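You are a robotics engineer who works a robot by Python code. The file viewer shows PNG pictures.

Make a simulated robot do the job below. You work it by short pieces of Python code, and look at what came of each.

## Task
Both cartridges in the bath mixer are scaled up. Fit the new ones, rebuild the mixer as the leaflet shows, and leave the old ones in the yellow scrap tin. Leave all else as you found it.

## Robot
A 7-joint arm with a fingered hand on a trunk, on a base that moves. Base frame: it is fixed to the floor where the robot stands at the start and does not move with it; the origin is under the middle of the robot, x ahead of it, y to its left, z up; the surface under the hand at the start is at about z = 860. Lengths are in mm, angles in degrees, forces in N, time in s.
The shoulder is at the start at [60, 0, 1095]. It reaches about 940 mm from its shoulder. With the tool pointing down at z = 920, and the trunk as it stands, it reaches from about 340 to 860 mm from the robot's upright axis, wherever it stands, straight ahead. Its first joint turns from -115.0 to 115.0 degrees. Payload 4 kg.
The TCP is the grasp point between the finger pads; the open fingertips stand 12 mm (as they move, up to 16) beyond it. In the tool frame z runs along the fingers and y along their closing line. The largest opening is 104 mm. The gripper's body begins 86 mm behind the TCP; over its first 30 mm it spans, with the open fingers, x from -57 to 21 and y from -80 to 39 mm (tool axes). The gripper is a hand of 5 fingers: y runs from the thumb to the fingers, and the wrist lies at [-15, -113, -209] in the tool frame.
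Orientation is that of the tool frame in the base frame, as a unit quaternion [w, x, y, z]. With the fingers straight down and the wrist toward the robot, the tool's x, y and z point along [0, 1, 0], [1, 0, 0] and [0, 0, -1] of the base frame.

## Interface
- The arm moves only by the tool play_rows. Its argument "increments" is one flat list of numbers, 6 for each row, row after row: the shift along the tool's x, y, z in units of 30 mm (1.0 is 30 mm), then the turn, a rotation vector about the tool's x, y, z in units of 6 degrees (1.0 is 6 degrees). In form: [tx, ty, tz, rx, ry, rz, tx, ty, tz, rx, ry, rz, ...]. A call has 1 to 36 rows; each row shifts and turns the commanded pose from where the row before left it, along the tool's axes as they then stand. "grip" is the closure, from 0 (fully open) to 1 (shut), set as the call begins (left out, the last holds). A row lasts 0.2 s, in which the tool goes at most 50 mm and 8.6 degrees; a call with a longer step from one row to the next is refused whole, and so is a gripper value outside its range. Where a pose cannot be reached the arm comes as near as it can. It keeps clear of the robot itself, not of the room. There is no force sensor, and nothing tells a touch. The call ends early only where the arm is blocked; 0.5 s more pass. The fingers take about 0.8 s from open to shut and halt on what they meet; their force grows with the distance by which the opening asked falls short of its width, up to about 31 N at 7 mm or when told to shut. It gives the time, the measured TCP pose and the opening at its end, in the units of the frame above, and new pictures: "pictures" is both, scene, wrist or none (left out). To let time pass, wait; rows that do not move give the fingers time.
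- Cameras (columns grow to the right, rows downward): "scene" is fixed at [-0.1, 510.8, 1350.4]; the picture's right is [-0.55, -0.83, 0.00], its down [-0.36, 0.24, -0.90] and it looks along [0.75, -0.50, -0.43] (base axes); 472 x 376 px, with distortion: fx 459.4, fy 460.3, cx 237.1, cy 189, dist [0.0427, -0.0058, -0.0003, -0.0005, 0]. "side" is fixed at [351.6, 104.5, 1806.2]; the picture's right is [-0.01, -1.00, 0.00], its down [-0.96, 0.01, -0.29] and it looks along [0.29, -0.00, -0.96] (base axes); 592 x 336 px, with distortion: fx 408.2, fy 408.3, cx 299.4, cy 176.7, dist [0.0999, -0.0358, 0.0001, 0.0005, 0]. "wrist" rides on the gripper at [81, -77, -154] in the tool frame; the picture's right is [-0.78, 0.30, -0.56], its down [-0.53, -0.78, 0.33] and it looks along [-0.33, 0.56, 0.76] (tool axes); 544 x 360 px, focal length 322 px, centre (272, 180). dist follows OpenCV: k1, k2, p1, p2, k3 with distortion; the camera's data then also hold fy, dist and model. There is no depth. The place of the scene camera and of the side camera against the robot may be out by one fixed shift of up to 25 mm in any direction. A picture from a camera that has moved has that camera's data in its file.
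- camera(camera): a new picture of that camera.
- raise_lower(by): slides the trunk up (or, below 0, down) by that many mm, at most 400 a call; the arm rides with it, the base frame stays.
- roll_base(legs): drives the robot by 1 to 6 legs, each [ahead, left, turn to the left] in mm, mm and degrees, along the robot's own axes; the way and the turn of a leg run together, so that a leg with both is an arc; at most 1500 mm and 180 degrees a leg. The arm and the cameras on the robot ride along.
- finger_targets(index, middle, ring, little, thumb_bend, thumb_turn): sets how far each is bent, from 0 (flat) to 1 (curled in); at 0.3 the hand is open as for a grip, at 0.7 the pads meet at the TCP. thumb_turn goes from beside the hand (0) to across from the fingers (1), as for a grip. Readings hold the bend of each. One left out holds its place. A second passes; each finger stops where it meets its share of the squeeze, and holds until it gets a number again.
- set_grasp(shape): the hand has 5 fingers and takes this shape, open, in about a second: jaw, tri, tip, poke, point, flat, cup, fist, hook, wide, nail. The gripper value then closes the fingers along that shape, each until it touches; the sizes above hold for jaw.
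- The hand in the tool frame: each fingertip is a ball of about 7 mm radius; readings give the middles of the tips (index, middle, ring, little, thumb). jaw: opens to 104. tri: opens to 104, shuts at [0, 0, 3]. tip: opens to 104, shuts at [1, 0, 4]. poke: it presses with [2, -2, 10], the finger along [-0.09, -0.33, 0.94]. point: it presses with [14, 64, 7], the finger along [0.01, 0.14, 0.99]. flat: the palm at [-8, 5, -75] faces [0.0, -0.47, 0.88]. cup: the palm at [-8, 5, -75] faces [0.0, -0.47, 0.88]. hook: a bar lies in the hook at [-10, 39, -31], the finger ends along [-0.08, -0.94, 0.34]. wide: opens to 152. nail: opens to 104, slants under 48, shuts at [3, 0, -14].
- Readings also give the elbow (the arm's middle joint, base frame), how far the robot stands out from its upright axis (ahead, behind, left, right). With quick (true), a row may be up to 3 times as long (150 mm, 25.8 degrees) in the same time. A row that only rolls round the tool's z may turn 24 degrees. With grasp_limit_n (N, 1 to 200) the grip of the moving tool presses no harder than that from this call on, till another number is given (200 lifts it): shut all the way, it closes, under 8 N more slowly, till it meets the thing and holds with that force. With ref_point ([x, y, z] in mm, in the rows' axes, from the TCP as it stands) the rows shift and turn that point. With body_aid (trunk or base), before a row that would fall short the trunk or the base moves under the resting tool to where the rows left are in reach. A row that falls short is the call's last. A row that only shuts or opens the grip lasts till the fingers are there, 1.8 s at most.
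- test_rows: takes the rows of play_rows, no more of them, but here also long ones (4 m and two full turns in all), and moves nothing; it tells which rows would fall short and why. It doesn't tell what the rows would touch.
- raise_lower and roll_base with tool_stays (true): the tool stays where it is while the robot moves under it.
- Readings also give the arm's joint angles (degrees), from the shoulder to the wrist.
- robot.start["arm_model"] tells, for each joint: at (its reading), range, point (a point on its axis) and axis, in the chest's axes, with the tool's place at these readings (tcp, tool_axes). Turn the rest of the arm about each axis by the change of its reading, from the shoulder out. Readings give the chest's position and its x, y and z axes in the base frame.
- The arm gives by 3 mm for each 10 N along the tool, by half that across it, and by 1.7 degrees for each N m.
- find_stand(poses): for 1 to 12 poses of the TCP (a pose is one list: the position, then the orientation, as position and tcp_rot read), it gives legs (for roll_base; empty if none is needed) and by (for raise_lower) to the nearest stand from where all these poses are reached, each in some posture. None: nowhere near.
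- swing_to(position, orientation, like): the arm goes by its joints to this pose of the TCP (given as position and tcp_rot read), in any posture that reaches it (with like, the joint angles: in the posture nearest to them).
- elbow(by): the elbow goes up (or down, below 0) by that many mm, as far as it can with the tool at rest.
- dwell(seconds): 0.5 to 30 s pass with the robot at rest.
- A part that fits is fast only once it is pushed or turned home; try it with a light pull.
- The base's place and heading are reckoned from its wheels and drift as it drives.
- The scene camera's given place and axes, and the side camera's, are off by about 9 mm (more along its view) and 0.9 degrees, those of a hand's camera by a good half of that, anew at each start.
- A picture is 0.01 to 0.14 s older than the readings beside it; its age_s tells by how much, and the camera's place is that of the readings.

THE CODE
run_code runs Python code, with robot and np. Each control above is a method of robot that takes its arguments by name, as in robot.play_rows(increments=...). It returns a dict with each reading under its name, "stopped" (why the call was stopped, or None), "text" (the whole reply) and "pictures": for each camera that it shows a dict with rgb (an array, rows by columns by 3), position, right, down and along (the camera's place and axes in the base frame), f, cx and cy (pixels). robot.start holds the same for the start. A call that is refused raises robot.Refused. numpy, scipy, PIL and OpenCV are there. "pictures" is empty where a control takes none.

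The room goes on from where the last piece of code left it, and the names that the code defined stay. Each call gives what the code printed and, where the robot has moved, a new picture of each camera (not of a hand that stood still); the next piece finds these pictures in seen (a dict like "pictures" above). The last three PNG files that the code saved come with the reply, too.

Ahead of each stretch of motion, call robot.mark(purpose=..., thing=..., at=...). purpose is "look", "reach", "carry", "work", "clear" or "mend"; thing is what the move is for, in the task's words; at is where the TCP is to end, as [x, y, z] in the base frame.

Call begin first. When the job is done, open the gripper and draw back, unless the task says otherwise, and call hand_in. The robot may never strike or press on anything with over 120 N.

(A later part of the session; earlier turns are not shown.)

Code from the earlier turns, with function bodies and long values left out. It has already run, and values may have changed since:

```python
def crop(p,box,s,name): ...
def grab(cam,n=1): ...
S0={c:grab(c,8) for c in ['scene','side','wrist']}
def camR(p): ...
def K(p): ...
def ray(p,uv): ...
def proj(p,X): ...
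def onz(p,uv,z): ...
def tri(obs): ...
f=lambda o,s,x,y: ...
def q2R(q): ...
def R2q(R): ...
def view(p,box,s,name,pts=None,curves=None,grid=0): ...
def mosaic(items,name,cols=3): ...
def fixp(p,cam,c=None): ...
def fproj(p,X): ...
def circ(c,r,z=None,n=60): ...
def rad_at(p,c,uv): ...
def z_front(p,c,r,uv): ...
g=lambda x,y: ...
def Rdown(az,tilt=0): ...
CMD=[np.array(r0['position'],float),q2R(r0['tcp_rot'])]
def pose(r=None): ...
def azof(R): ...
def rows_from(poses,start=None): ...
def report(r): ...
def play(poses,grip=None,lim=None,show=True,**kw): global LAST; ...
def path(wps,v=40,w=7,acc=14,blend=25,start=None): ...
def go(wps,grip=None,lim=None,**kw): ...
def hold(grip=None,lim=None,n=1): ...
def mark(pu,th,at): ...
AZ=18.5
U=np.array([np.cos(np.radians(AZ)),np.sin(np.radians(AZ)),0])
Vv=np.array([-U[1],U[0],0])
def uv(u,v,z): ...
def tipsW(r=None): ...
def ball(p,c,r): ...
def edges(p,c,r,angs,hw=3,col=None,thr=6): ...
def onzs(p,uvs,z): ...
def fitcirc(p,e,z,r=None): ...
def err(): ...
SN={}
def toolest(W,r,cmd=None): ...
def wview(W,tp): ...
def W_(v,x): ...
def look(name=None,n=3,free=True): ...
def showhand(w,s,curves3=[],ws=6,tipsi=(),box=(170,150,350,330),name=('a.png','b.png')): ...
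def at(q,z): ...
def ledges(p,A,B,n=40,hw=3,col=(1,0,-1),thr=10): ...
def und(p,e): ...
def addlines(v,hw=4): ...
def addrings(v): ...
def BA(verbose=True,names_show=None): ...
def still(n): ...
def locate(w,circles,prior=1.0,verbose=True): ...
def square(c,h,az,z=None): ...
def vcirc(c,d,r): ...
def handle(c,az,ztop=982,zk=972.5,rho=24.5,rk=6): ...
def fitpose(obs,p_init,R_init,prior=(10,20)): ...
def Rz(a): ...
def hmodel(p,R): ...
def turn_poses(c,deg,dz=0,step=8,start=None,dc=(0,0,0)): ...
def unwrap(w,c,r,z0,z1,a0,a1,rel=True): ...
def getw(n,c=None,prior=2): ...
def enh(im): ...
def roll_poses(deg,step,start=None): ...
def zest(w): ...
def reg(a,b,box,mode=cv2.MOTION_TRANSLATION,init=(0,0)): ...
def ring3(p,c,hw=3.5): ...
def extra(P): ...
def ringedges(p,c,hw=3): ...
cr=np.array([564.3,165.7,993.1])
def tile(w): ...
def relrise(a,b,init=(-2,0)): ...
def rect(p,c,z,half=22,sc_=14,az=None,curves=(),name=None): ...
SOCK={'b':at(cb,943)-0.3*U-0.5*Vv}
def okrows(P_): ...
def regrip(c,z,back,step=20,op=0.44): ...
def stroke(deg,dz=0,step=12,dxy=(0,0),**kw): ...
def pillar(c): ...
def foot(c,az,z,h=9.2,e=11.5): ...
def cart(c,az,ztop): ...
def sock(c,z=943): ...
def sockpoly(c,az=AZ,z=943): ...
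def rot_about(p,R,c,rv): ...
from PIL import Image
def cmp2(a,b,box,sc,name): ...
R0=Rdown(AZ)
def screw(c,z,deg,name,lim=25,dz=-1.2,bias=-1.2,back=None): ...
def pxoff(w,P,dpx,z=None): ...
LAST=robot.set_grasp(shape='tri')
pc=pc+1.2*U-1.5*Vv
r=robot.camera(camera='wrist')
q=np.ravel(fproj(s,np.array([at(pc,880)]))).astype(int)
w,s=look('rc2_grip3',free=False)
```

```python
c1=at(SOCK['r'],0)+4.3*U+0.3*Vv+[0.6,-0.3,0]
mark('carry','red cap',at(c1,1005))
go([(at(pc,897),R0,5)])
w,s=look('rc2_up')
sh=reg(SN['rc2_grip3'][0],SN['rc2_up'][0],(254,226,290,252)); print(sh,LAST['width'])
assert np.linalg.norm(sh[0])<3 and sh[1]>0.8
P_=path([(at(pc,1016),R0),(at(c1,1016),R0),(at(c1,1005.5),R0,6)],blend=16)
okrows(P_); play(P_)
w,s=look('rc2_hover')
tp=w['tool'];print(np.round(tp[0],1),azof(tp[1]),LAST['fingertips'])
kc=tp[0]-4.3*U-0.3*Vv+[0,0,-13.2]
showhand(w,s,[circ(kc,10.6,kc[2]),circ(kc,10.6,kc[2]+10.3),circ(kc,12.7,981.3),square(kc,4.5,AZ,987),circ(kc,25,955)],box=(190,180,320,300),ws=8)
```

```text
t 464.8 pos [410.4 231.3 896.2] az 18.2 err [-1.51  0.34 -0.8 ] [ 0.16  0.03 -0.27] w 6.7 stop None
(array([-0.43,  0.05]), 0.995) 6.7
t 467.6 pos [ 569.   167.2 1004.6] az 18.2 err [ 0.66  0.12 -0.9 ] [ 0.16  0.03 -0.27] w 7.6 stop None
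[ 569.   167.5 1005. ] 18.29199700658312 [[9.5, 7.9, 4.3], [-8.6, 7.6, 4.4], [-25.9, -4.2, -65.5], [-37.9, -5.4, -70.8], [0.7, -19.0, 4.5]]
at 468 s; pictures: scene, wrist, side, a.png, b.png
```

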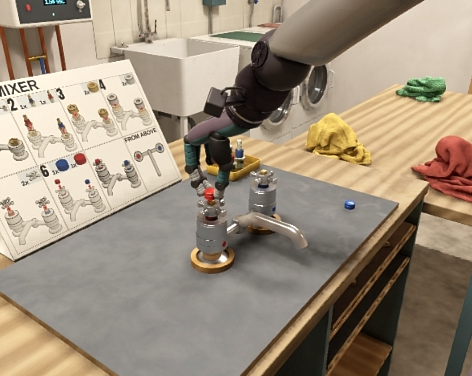

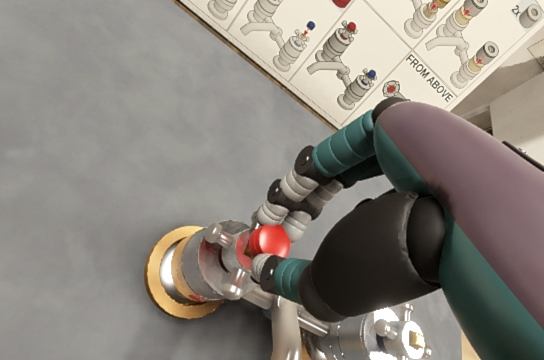

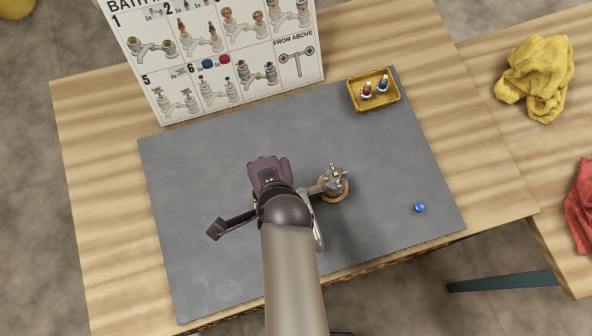

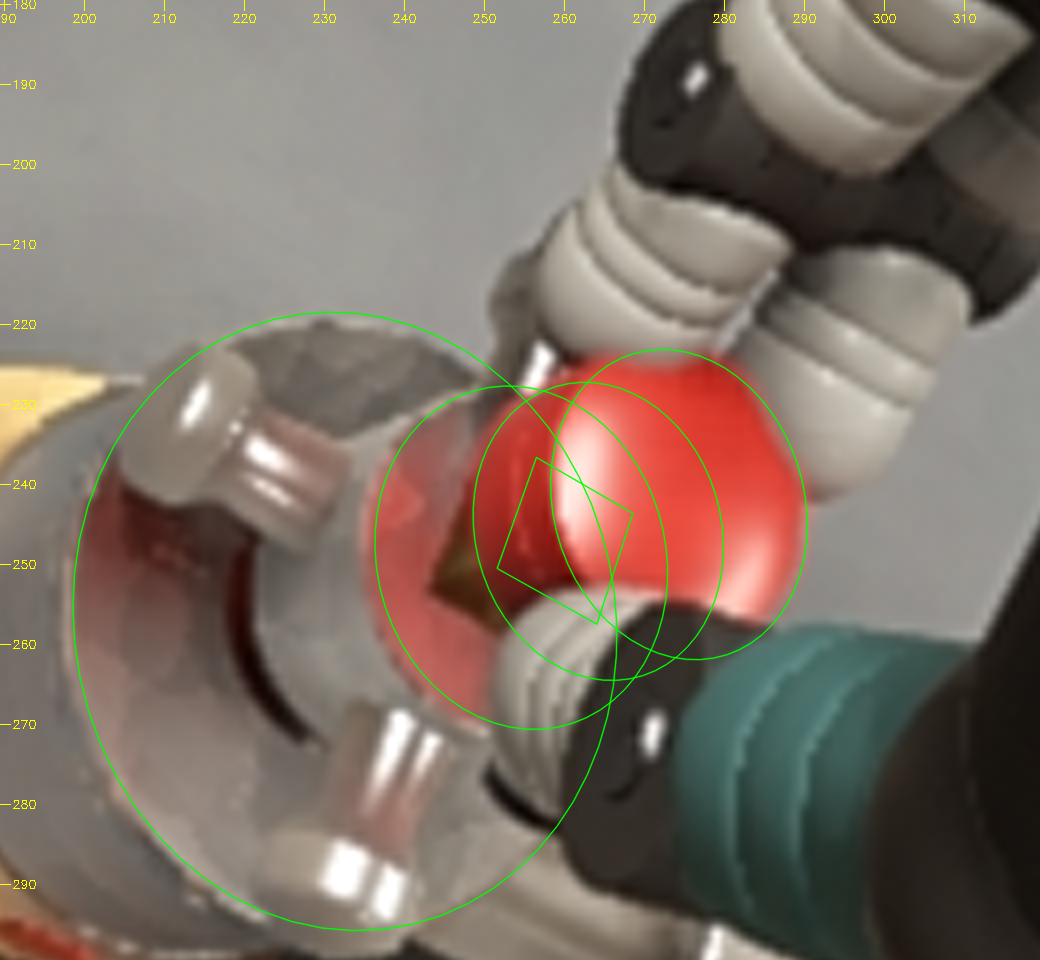

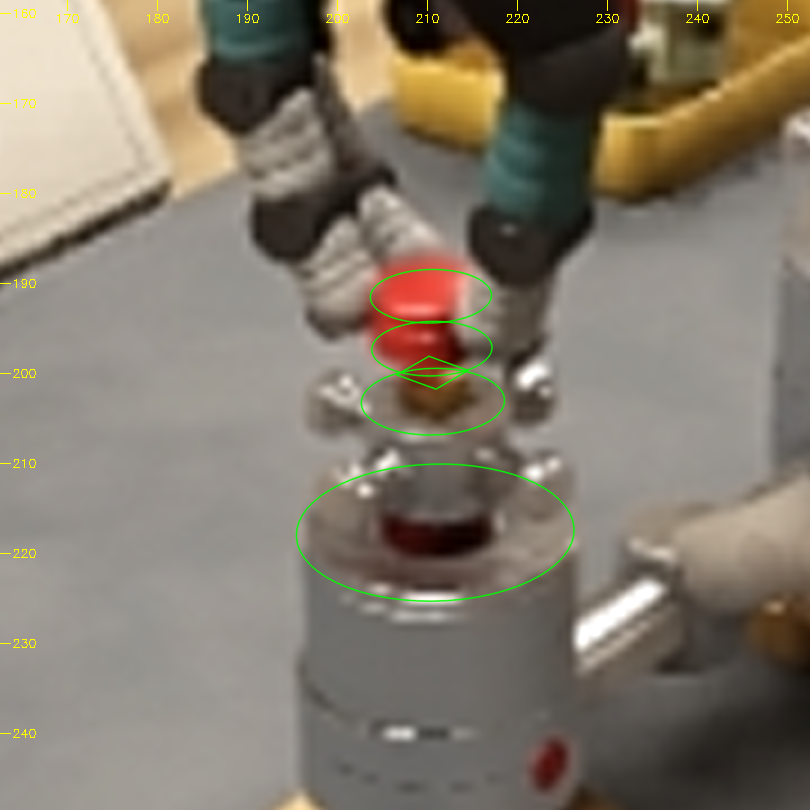

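```python
c1=CMD[0]-0.3*Vv-1.1*U
mark('work','red cap',at(c1,994.5))
go([(at(c1,1003),None,2),(at(c1,995.5),None,2)],blend=1)
w,s=look('rc2_in1',free=False)
tp=w['tool'];print(np.round(tp[0],1),LAST['fingertips'])
print(reg(SN['rc2_hover'][0],SN['rc2_in1'][0],(254,226,290,252)))
kc=tp[0]-4.3*U-0.3*Vv+[0,0,-13.2]
showhand(w,s,[circ(kc,10.6,kc[2]),circ(kc,10.6,kc[2]+10.3),circ(kc,12.7,981.3),circ(kc,25,955)],box=(190,180,320,300),ws=8)
```

```text
t 469.3 pos [568.6 165.7 994.4] az 18.2 err [ 1.2  -0.75 -1.1 ] [ 0.16  0.03 -0.27] w 7.5 stop None
[567.9 165.5 994.8] [[9.5, 7.9, 4.3], [-8.6, 7.6, 4.4], [-25.9, -4.2, -65.5], [-37.9, -5.4, -70.8], [0.7, -19.0, 4.5]]
(array([ 0.11, -0.36]), 0.955)
at 469 s; pictures: scene, wrist, side, a.png, b.png
```

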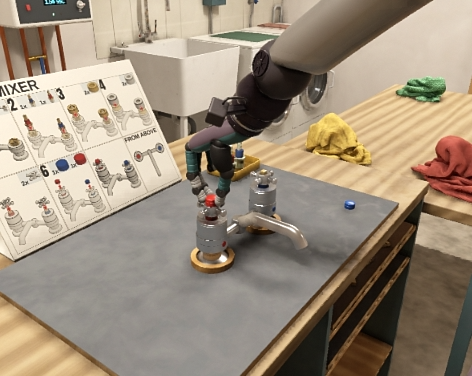

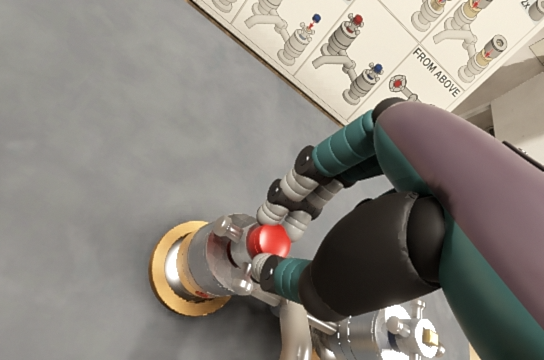

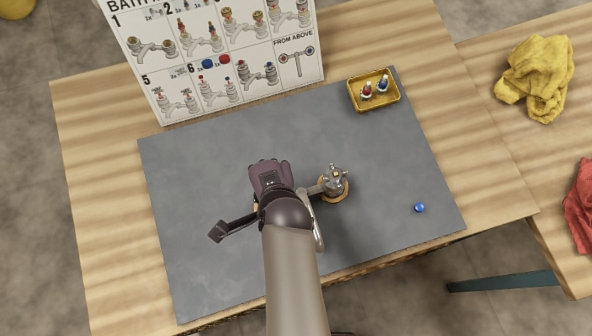

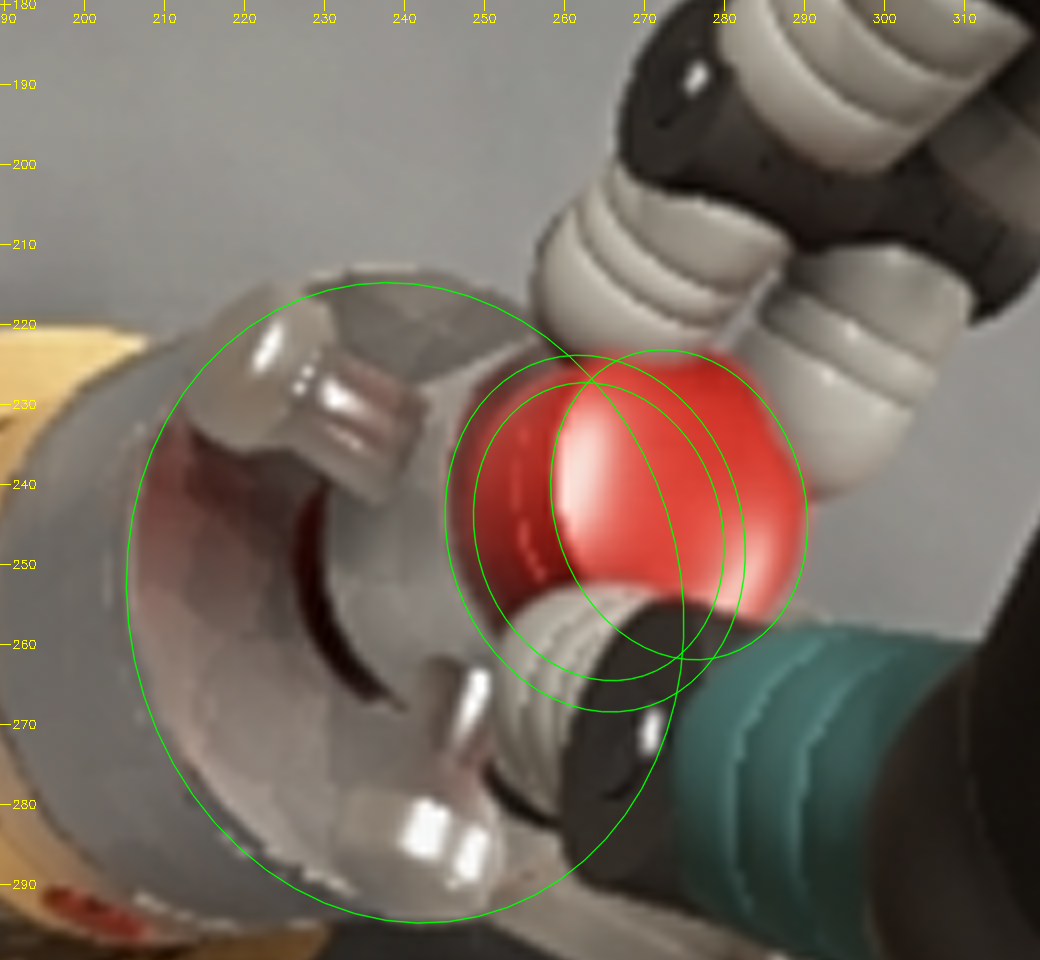

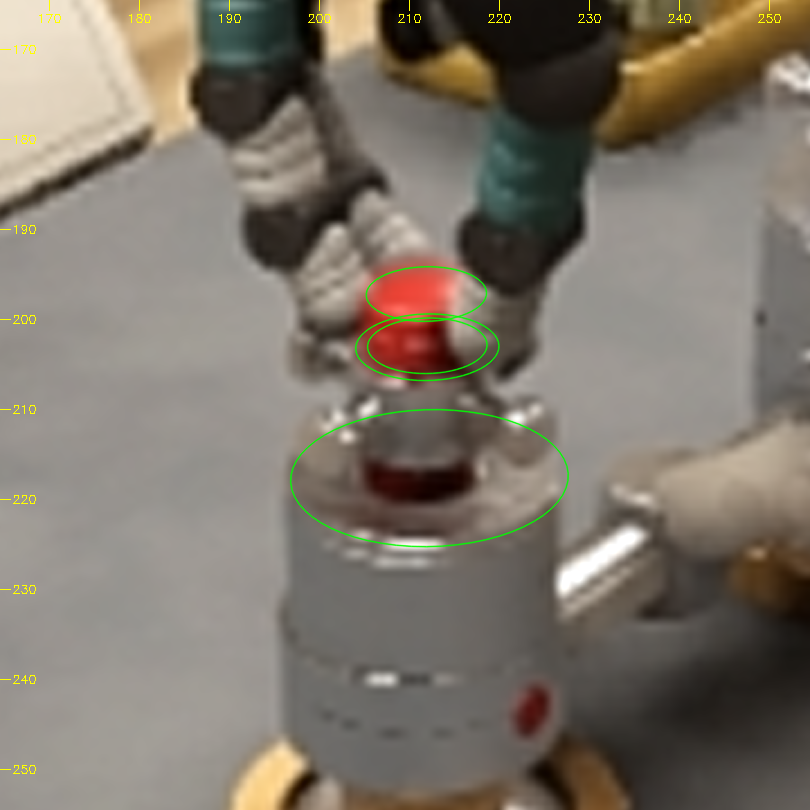

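```python
c1=c1+0.3*U+0.2*Vv
mark('work','red cap',at(c1,994))
play([(at(c1,z),R0) for z in (994,992.5,991,990.5)])
w,s=look('rc2_in2',free=False)
tp=w['tool'];print(np.round(tp[0],1),LAST['fingertips'])
print('cap',reg(SN['rc2_in1'][0],SN['rc2_in2'][0],(254,226,290,252)),'handle',reg(SN['rc2_in1'][0],SN['rc2_in2'][0],(212,215,243,245)))
Image.fromarray(np.vstack([np.hstack([view(SN[k][0],(200,190,320,300),5,None,grid=10) for k in ks]) for ks in (('w4','rcap_grip'),('rc2_in1','rc2_in2'))])).save('a.png')
q=np.ravel(fproj(s,np.array([at(cr,980)]))).astype(int)
Image.fromarray(np.hstack([view(SN[k][1],(q[0]-20,q[1]-20,q[0]+20,q[1]+25),9,None,grid=10) for k in ('w4','rcap_grip','rc2_in1','rc2_in2')])).save('b.png')
```

```text
t 470.4 pos [568.3 166.5 993. ] az 18.1 err [ 0.68 -0.23  2.5 ] [ 0.16  0.03 -0.36] w 7.6 stop None
[568.2 166.7 993.3] [[7.8, 8.0, 4.0], [-8.0, 8.9, 2.6], [-25.9, -4.2, -65.5], [-37.9, -5.4, -70.8], [-0.4, -19.6, 4.3]]
cap (array([0.78, 0.21]), 0.996) handle (array([0.39, 0.29]), 0.992)
at 470 s; pictures: scene, wrist, side, a.png, b.png
```

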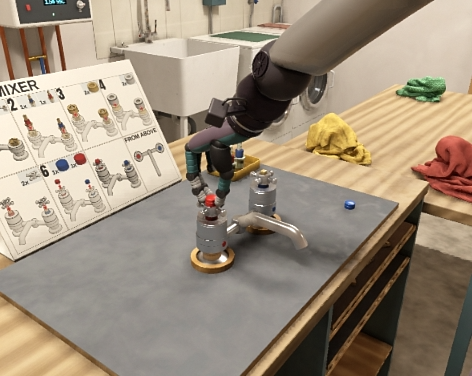

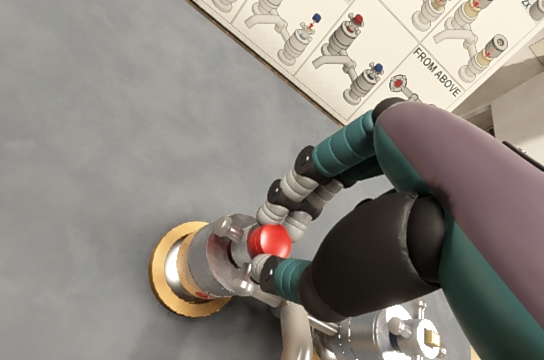

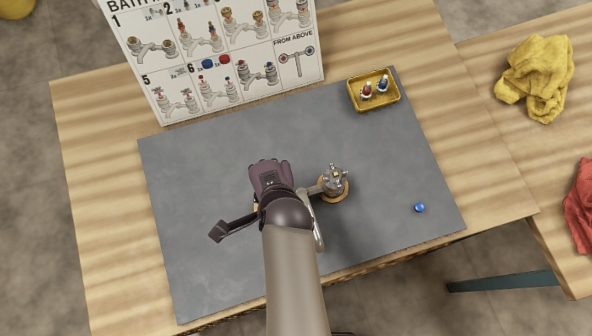

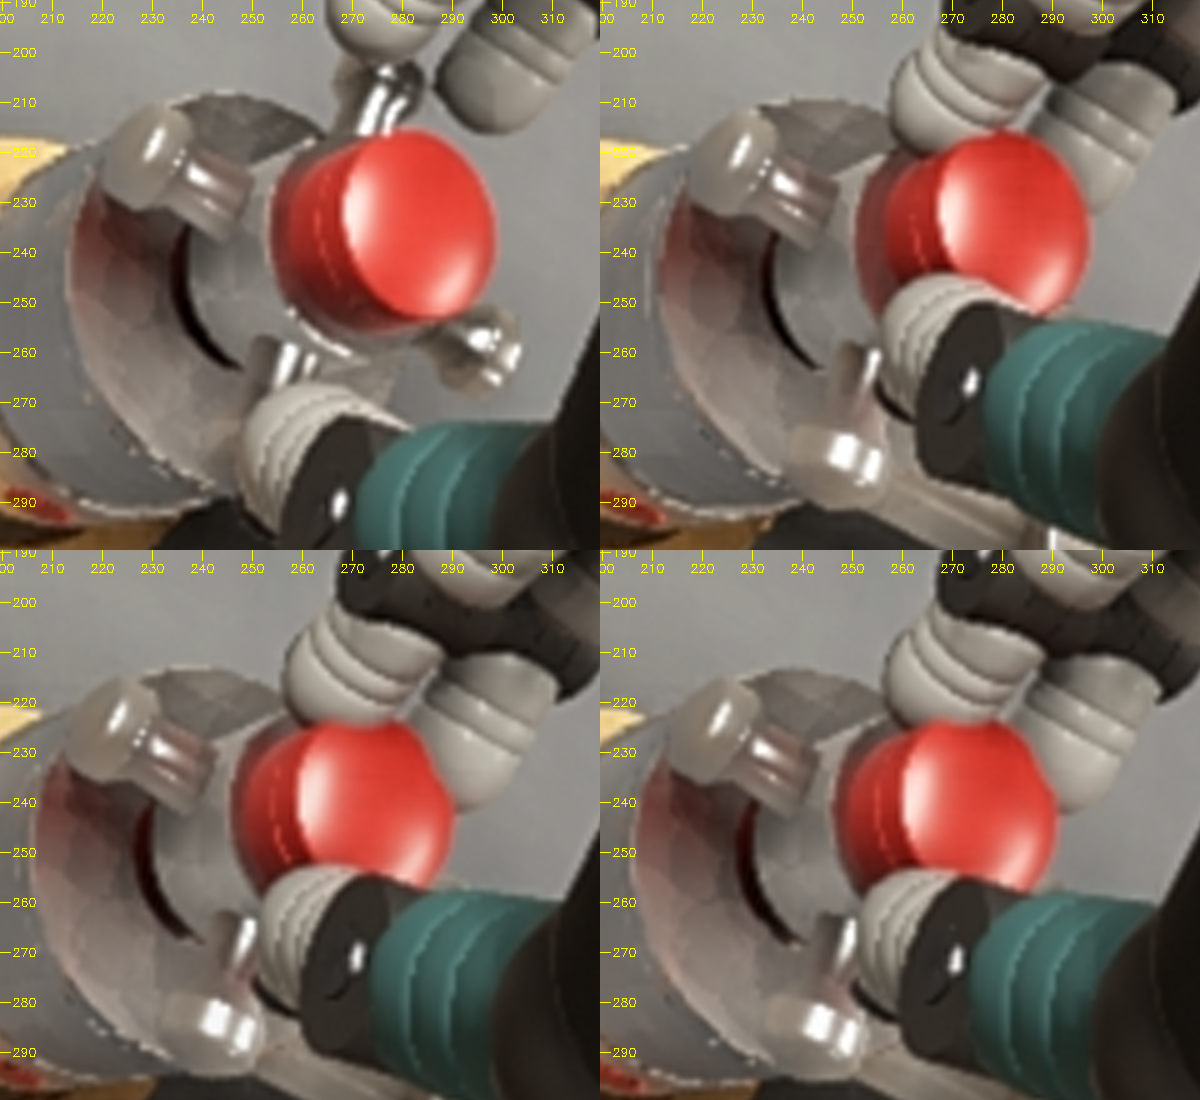

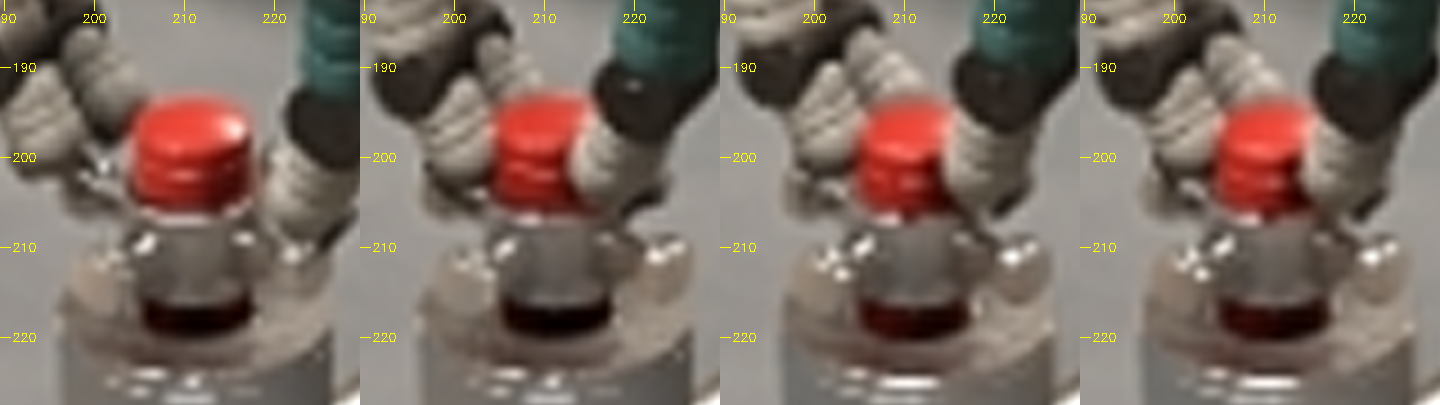

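```python
mark('clear','red cap',at(c1,1015))
play([(at(c1,993),R0),(at(c1,994.5),R0),(at(c1,995),R0)],grip=0.64)
w,s=look('rc2_rel',free=False)
pc=np.array([566.0,-173.0,0])
mark('reach','blue cap',at(pc,901))
P_=path([(at(c1,1022),R0,12),(at(pc,1022)+[0,60,0],R0),(at(pc,940),R0),(at(pc,901),R0,16)],blend=16)
okrows(P_); play(P_)
w,s=look('bc2_pre')
print(np.round(w['tool'][0],1),LAST['fingertips'])
cmp2(SN['w4'][0],SN['rc2_rel'][0],(200,190,320,300),5,'b.png')
rect(w,pc,882,half=24,sc_=18,name='c.png',curves=[circ(pc,10.6,882)]);
q=np.ravel(fproj(s,np.array([at(cr,970)]))).astype(int)
cmp2(S0['scene'] if 'scene' in S0 else S0,s,(q[0]-25,q[1]-25,q[0]+25,q[1]+30),12,'a.png')
```

```text
t 471.5 pos [568.3 165.6 994.2] az 18.2 err [ 0.68 -1.13 -0.8 ] [ 0.16  0.03 -0.27] w 37.2 stop None
t 476.0 pos [ 563.6 -173.9  900.1] az 18.2 err [-2.4 -0.9 -0.9] [ 0.16  0.03 -0.27] w 37.6 stop None
[ 564.4 -173.2  900.4] [[9.2, 25.6, 3.8], [-8.2, 26.0, 3.9], [-25.2, -7.1, -55.7], [-35.7, -8.0, -62.3], [0.2, -27.3, 2.9]]
at 476 s; pictures: scene, wrist, side, b.png, c.png, a.png
```

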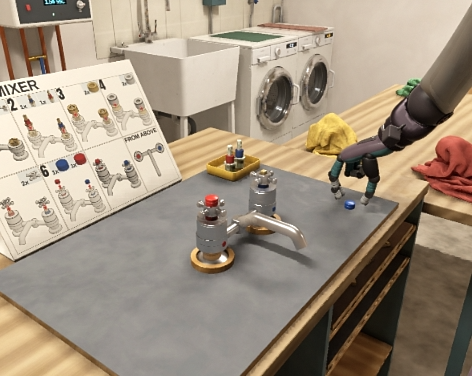

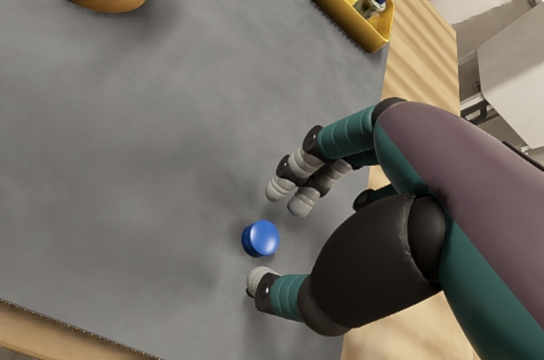

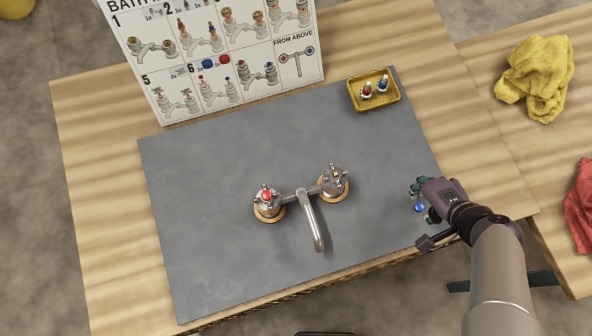

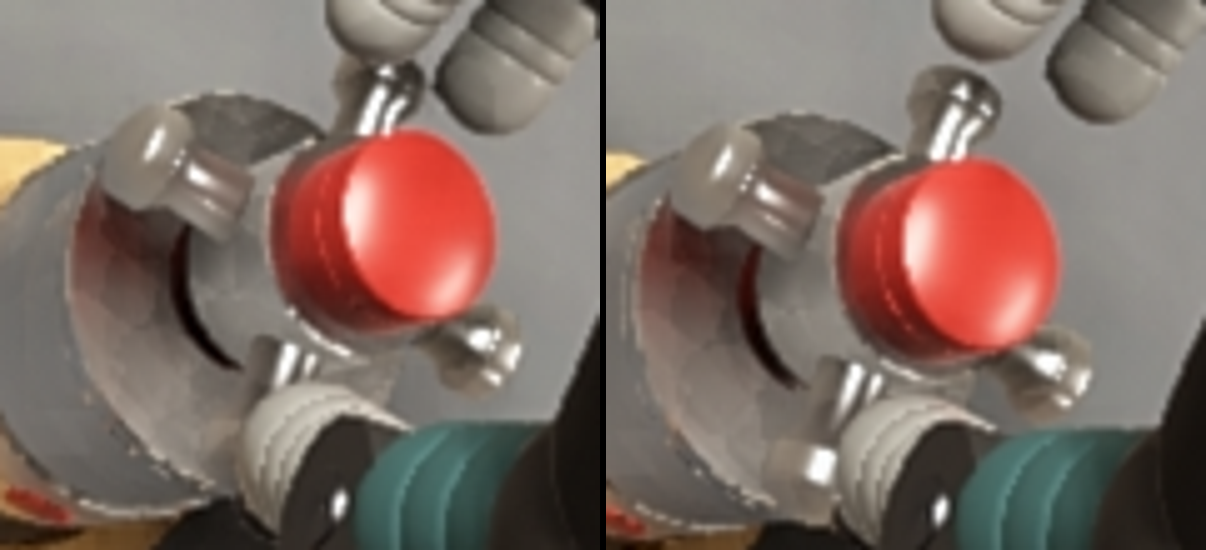

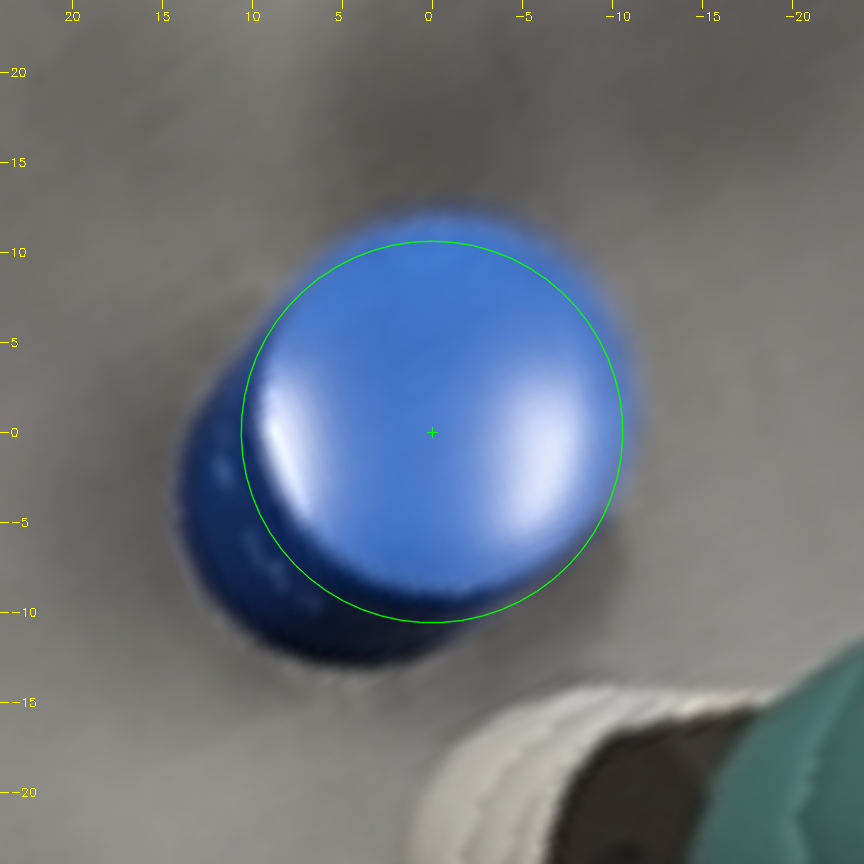

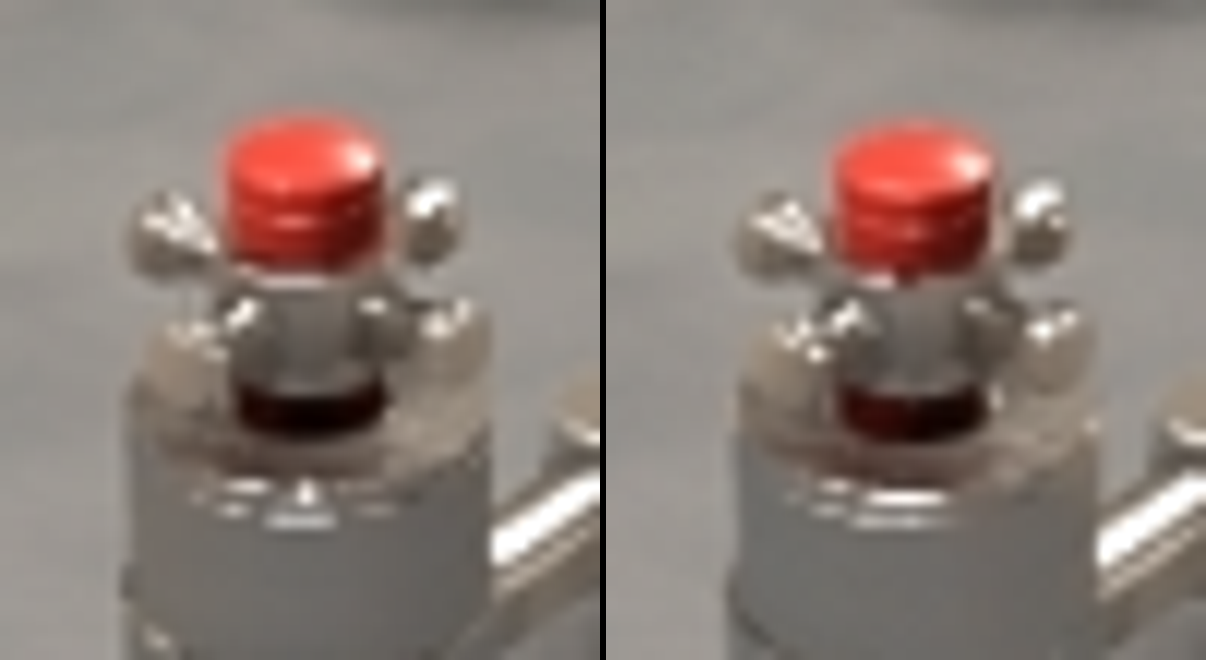

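```python
pc=pc+2.4*U-0.2*Vv
mark('reach','blue cap',at(pc,885))
go([(at(pc,891),R0,7),(at(pc,885.6),R0,3)],blend=2)
hold(grip=1,lim=12)
w,s=look('bc2_grip',free=False)
print(LAST['width'],LAST['fingertips'],np.round(w['tool'][0],1))
cmp2(SN['bcap_up'][0],w,(220,180,340,300),5,'c.png')
```

```text
t 477.1 pos [ 565.7 -172.1  884.4] az 18.2 err [-2.64  0.33 -1.2 ] [ 0.23  0.12 -0.27] w 37.6 stop None
t 478.5 pos [ 565.7 -171.9  884.6] az 18.2 err [-2.64  0.53 -1.  ] [ 0.13  0.19 -0.27] w 12.1 stop None
12.1 [[9.0, 10.6, 4.3], [-8.7, 12.1, 4.3], [-25.2, -7.1, -55.7], [-35.7, -8.0, -62.3], [0.4, -18.8, 4.2]] [ 565.5 -172.1  884.4]
at 479 s; pictures: scene, wrist, side, c.png
```

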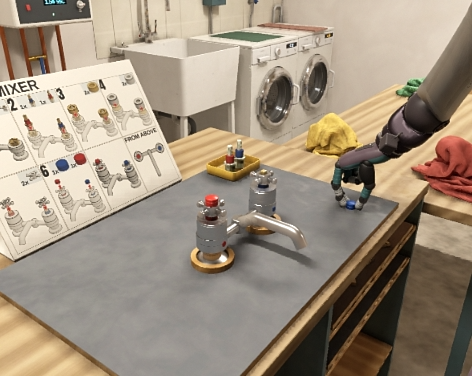

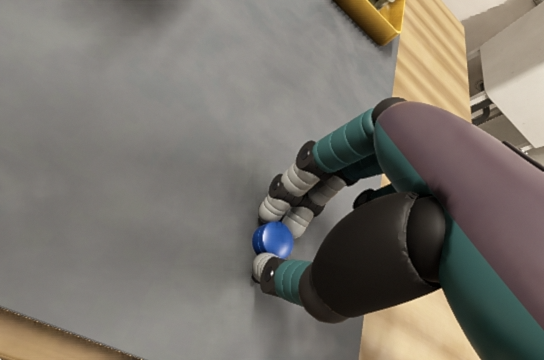

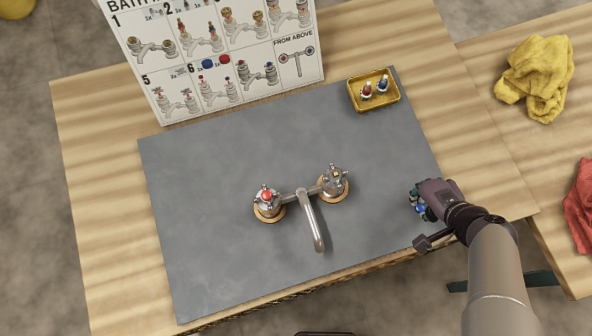

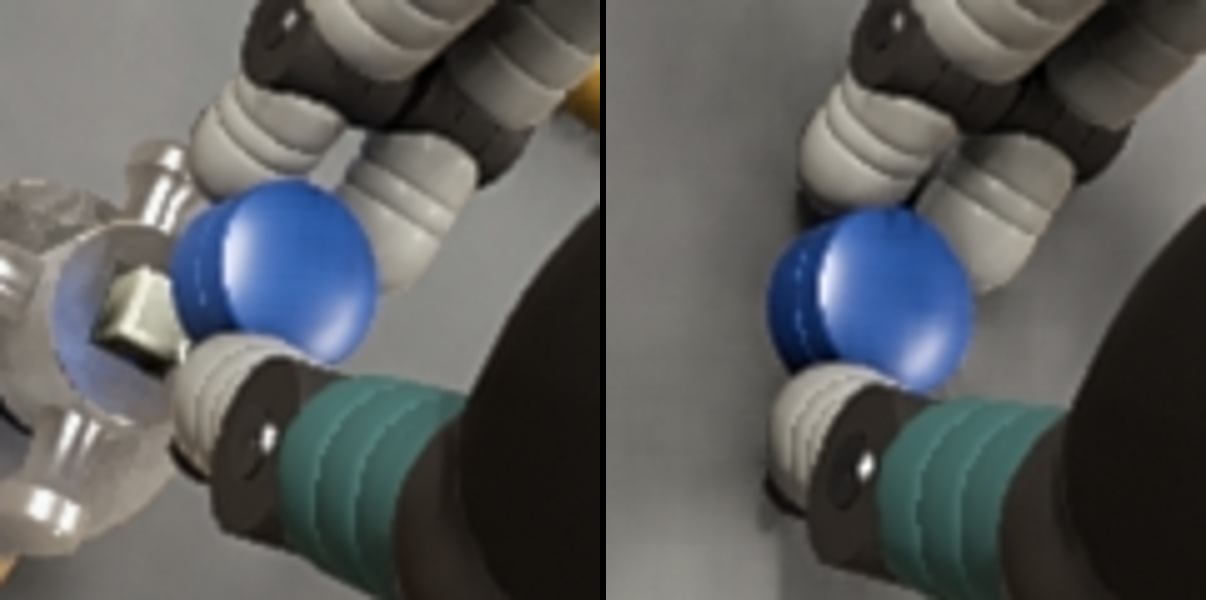

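```python
c1=at(SOCK['b'],0)+2.8*U+0.6*Vv+[1.0,0.0,0]
mark('carry','blue cap',at(c1,1005))
go([(at(pc,887),R0,1.5),(at(pc,897),R0,5)],blend=1)
w,s=look('bc2_up')
sh=reg(SN['bc2_grip'][0],SN['bc2_up'][0],(256,224,290,250)); print(sh,LAST['width'],LAST['fingertips'])
assert np.linalg.norm(sh[0])<4 and sh[1]>0.8
P_=path([(at(pc,1016),R0),(at(c1,1016),R0),(at(c1,1005.5),R0,6)],blend=16)
okrows(P_); play(P_)
w,s=look('bc2_hover')
tp=w['tool'];print(np.round(tp[0],1),azof(tp[1]),LAST['fingertips'])
kc=tp[0]-2.8*U-0.6*Vv+[0,0,-12.8]
showhand(w,s,[circ(kc,10.6,kc[2]),circ(kc,10.6,kc[2]+10.3),circ(kc,12.7,981.3),square(kc,4.5,AZ,987),circ(kc,25,955)],box=(190,180,320,300),ws=8)
```

```text
t 479.6 pos [ 565.6 -171.2  895.3] az 18.2 err [-2.74  1.23 -1.7 ] [ 0.23  0.12 -0.27] w 9.2 stop None
(array([ 1.85, -4.28]), 0.682) 9.2 [[8.7, 7.5, 4.0], [-9.0, 12.9, 4.0], [-25.0, -5.3, -64.2], [-35.7, -7.2, -69.5], [-0.5, -13.4, 3.0]]
Traceback (most recent call last):
  File "code129", line 6, in <module>
    assert np.linalg.norm(sh[0])<4 and sh[1]>0.8
           ^^^^^^^^^^^^^^^^^^^^^^^^^^^^^^^^^^^^^
AssertionError
at 480 s; pictures: scene, wrist, side
```

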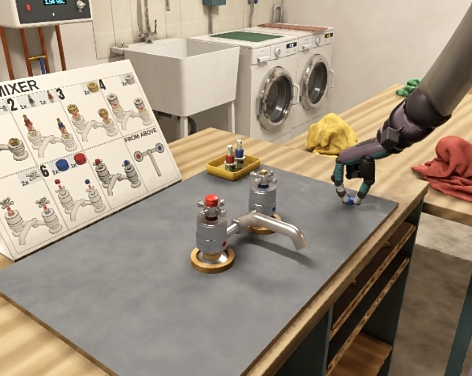

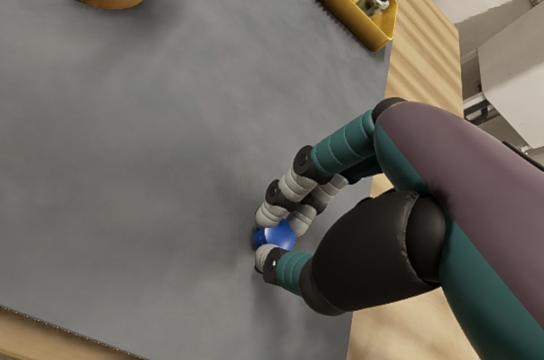

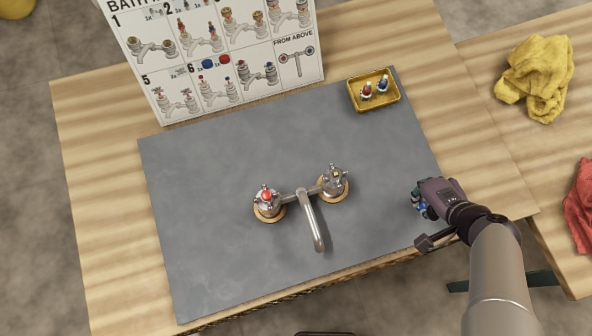

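```python
w,s=look('bc2_up2')
tp=w['tool'];print(np.round(tp[0],1))
kc=tp[0]-0*U-0.6*Vv+[0,0,-12.8]
Image.fromarray(np.hstack([view(SN[k][0],(235,195,315,275),8,None,grid=10) for k in ('bc2_grip','bc2_up2')])).save('a.png')
view(w,(235,195,315,275),10,'c.png',curves=[fproj(w,circ(kc,10.6,kc[2])),fproj(w,circ(kc,10.6,kc[2]+10.3))],grid=10)
q=np.ravel(fproj(s,np.array([at(pc,885)]))).astype(int)
S6=fixp(grab('scene',8),'scene')
Image.fromarray(np.hstack([view(x,(q[0]-18,q[1]-18,q[0]+18,q[1]+14),14,None,grid=10) for x in (SN['bc2_pre'][1],SN['bc2_grip'][1],S6)])).save('b.png')
```

```text
[ 566.5 -172.   895.8]
at 480 s; pictures: a.png, c.png, b.png
```

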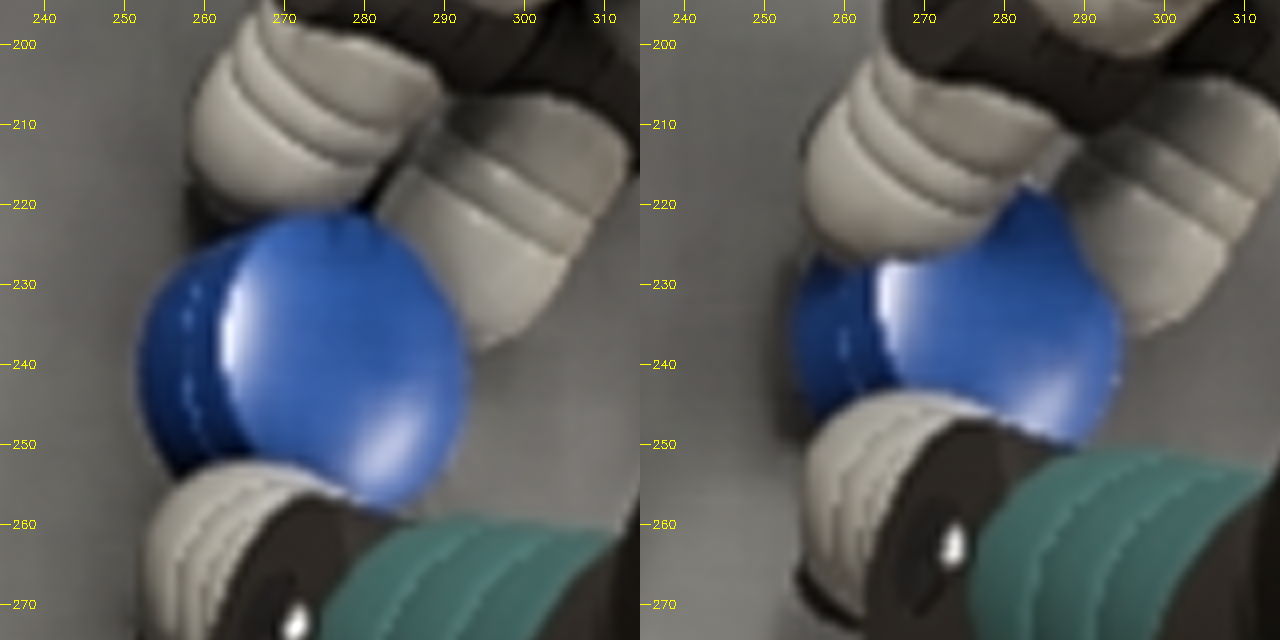

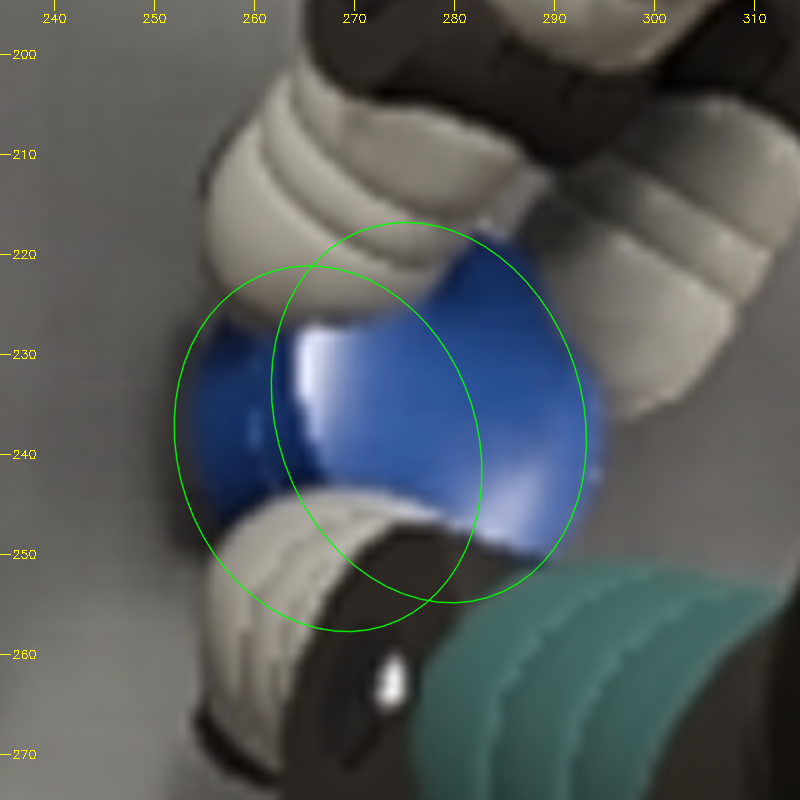

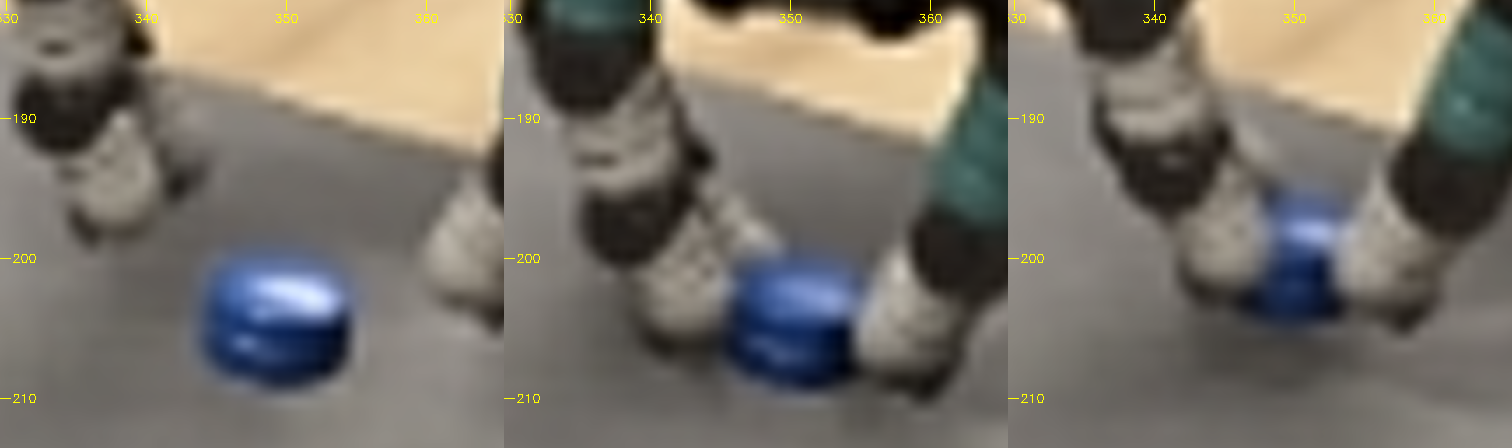

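```python
LAST=robot.dwell(seconds=1.0)
w,s=look('bc2_up3')
print(reg(SN['bc2_up2'][0],SN['bc2_up3'][0],(252,226,296,246)),LAST['width'],LAST['fingertips'])
Image.fromarray(np.hstack([view(SN[k][0],(235,195,315,275),8,None,grid=10) for k in ('bc2_up2','bc2_up3')])).save('a.png')
```

```text
(array([-0.12,  1.37]), 0.973) 10.0 [[8.7, 7.5, 4.0], [-9.0, 13.1, 2.7], [-25.1, -4.5, -66.7], [-37.5, -6.1, -70.2], [0.5, -15.5, 3.1]]
at 481 s; pictures: scene, wrist, side, a.png
```

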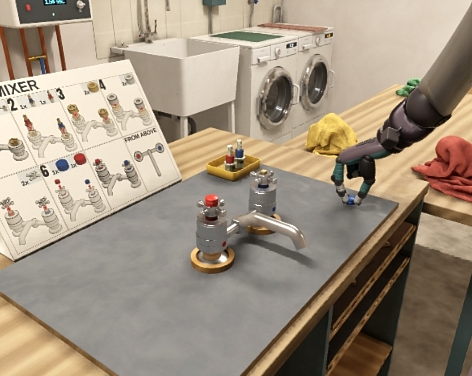

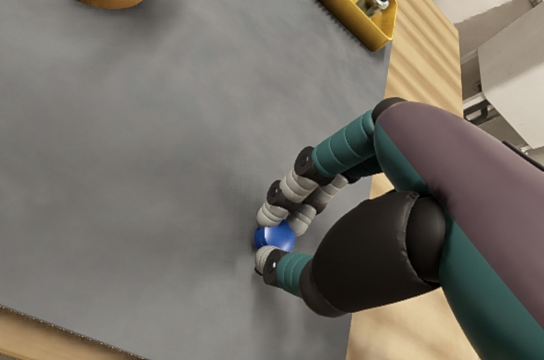

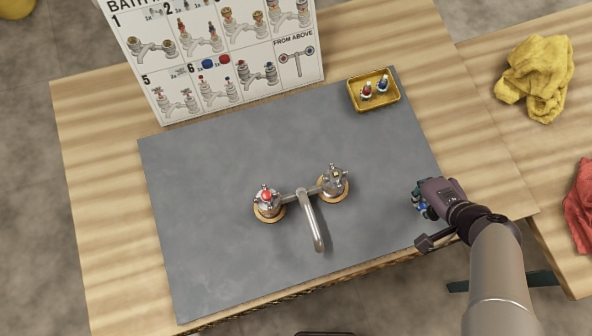

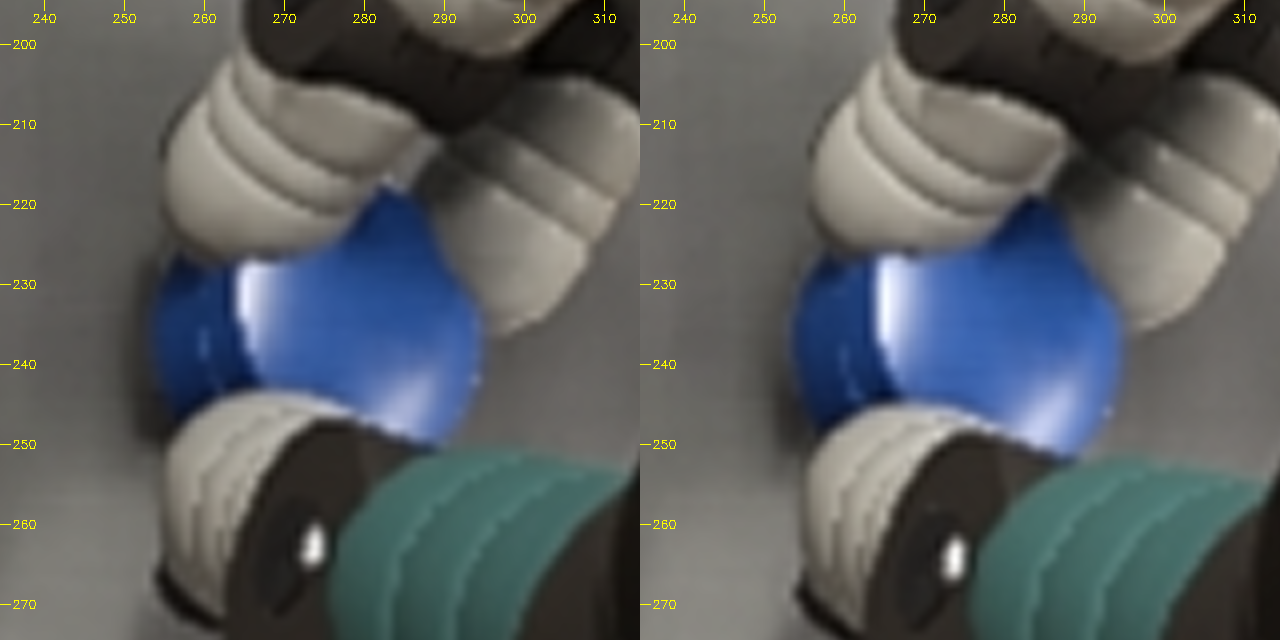

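```python
c1=at(SOCK['b'],0)+0.3*U+1.2*Vv+[1.2,0.0,0]
mark('carry','blue cap',at(c1,1005))
P_=path([(at(pc,1016),R0),(at(c1,1016),R0),(at(c1,1006),R0,6)],blend=18,v=34,acc=10)
okrows(P_); play(P_)
w,s=look('bc2_hover')
print(reg(SN['bc2_up3'][0],SN['bc2_hover'][0],(256,228,294,244)))
tp=w['tool'];print(np.round(tp[0],1),azof(tp[1]),LAST['fingertips'])
kc=tp[0]-0.3*U-1.2*Vv+[0,0,-12.8]
showhand(w,s,[circ(kc,10.6,kc[2]),circ(kc,10.6,kc[2]+10.3),circ(kc,12.7,981.3),square(kc,4.5,AZ,987),circ(kc,25,955)],box=(190,180,320,300),ws=8)
```

```text
t 484.0 pos [ 612.3   22.8 1005.9] az 18.2 err [-0.18 -1.26 -0.1 ] [ 0.16  0.03 -0.27] w 9.0 stop None
(array([0.67, 0.89]), 0.974)
[ 612.    23.1 1006.1] 18.278999245564073 [[8.7, 7.5, 4.0], [-9.0, 13.1, 2.7], [-25.1, -4.5, -66.7], [-37.5, -6.1, -70.2], [-0.3, -14.3, 3.0]]
at 484 s; pictures: scene, wrist, side, a.png, b.png
```

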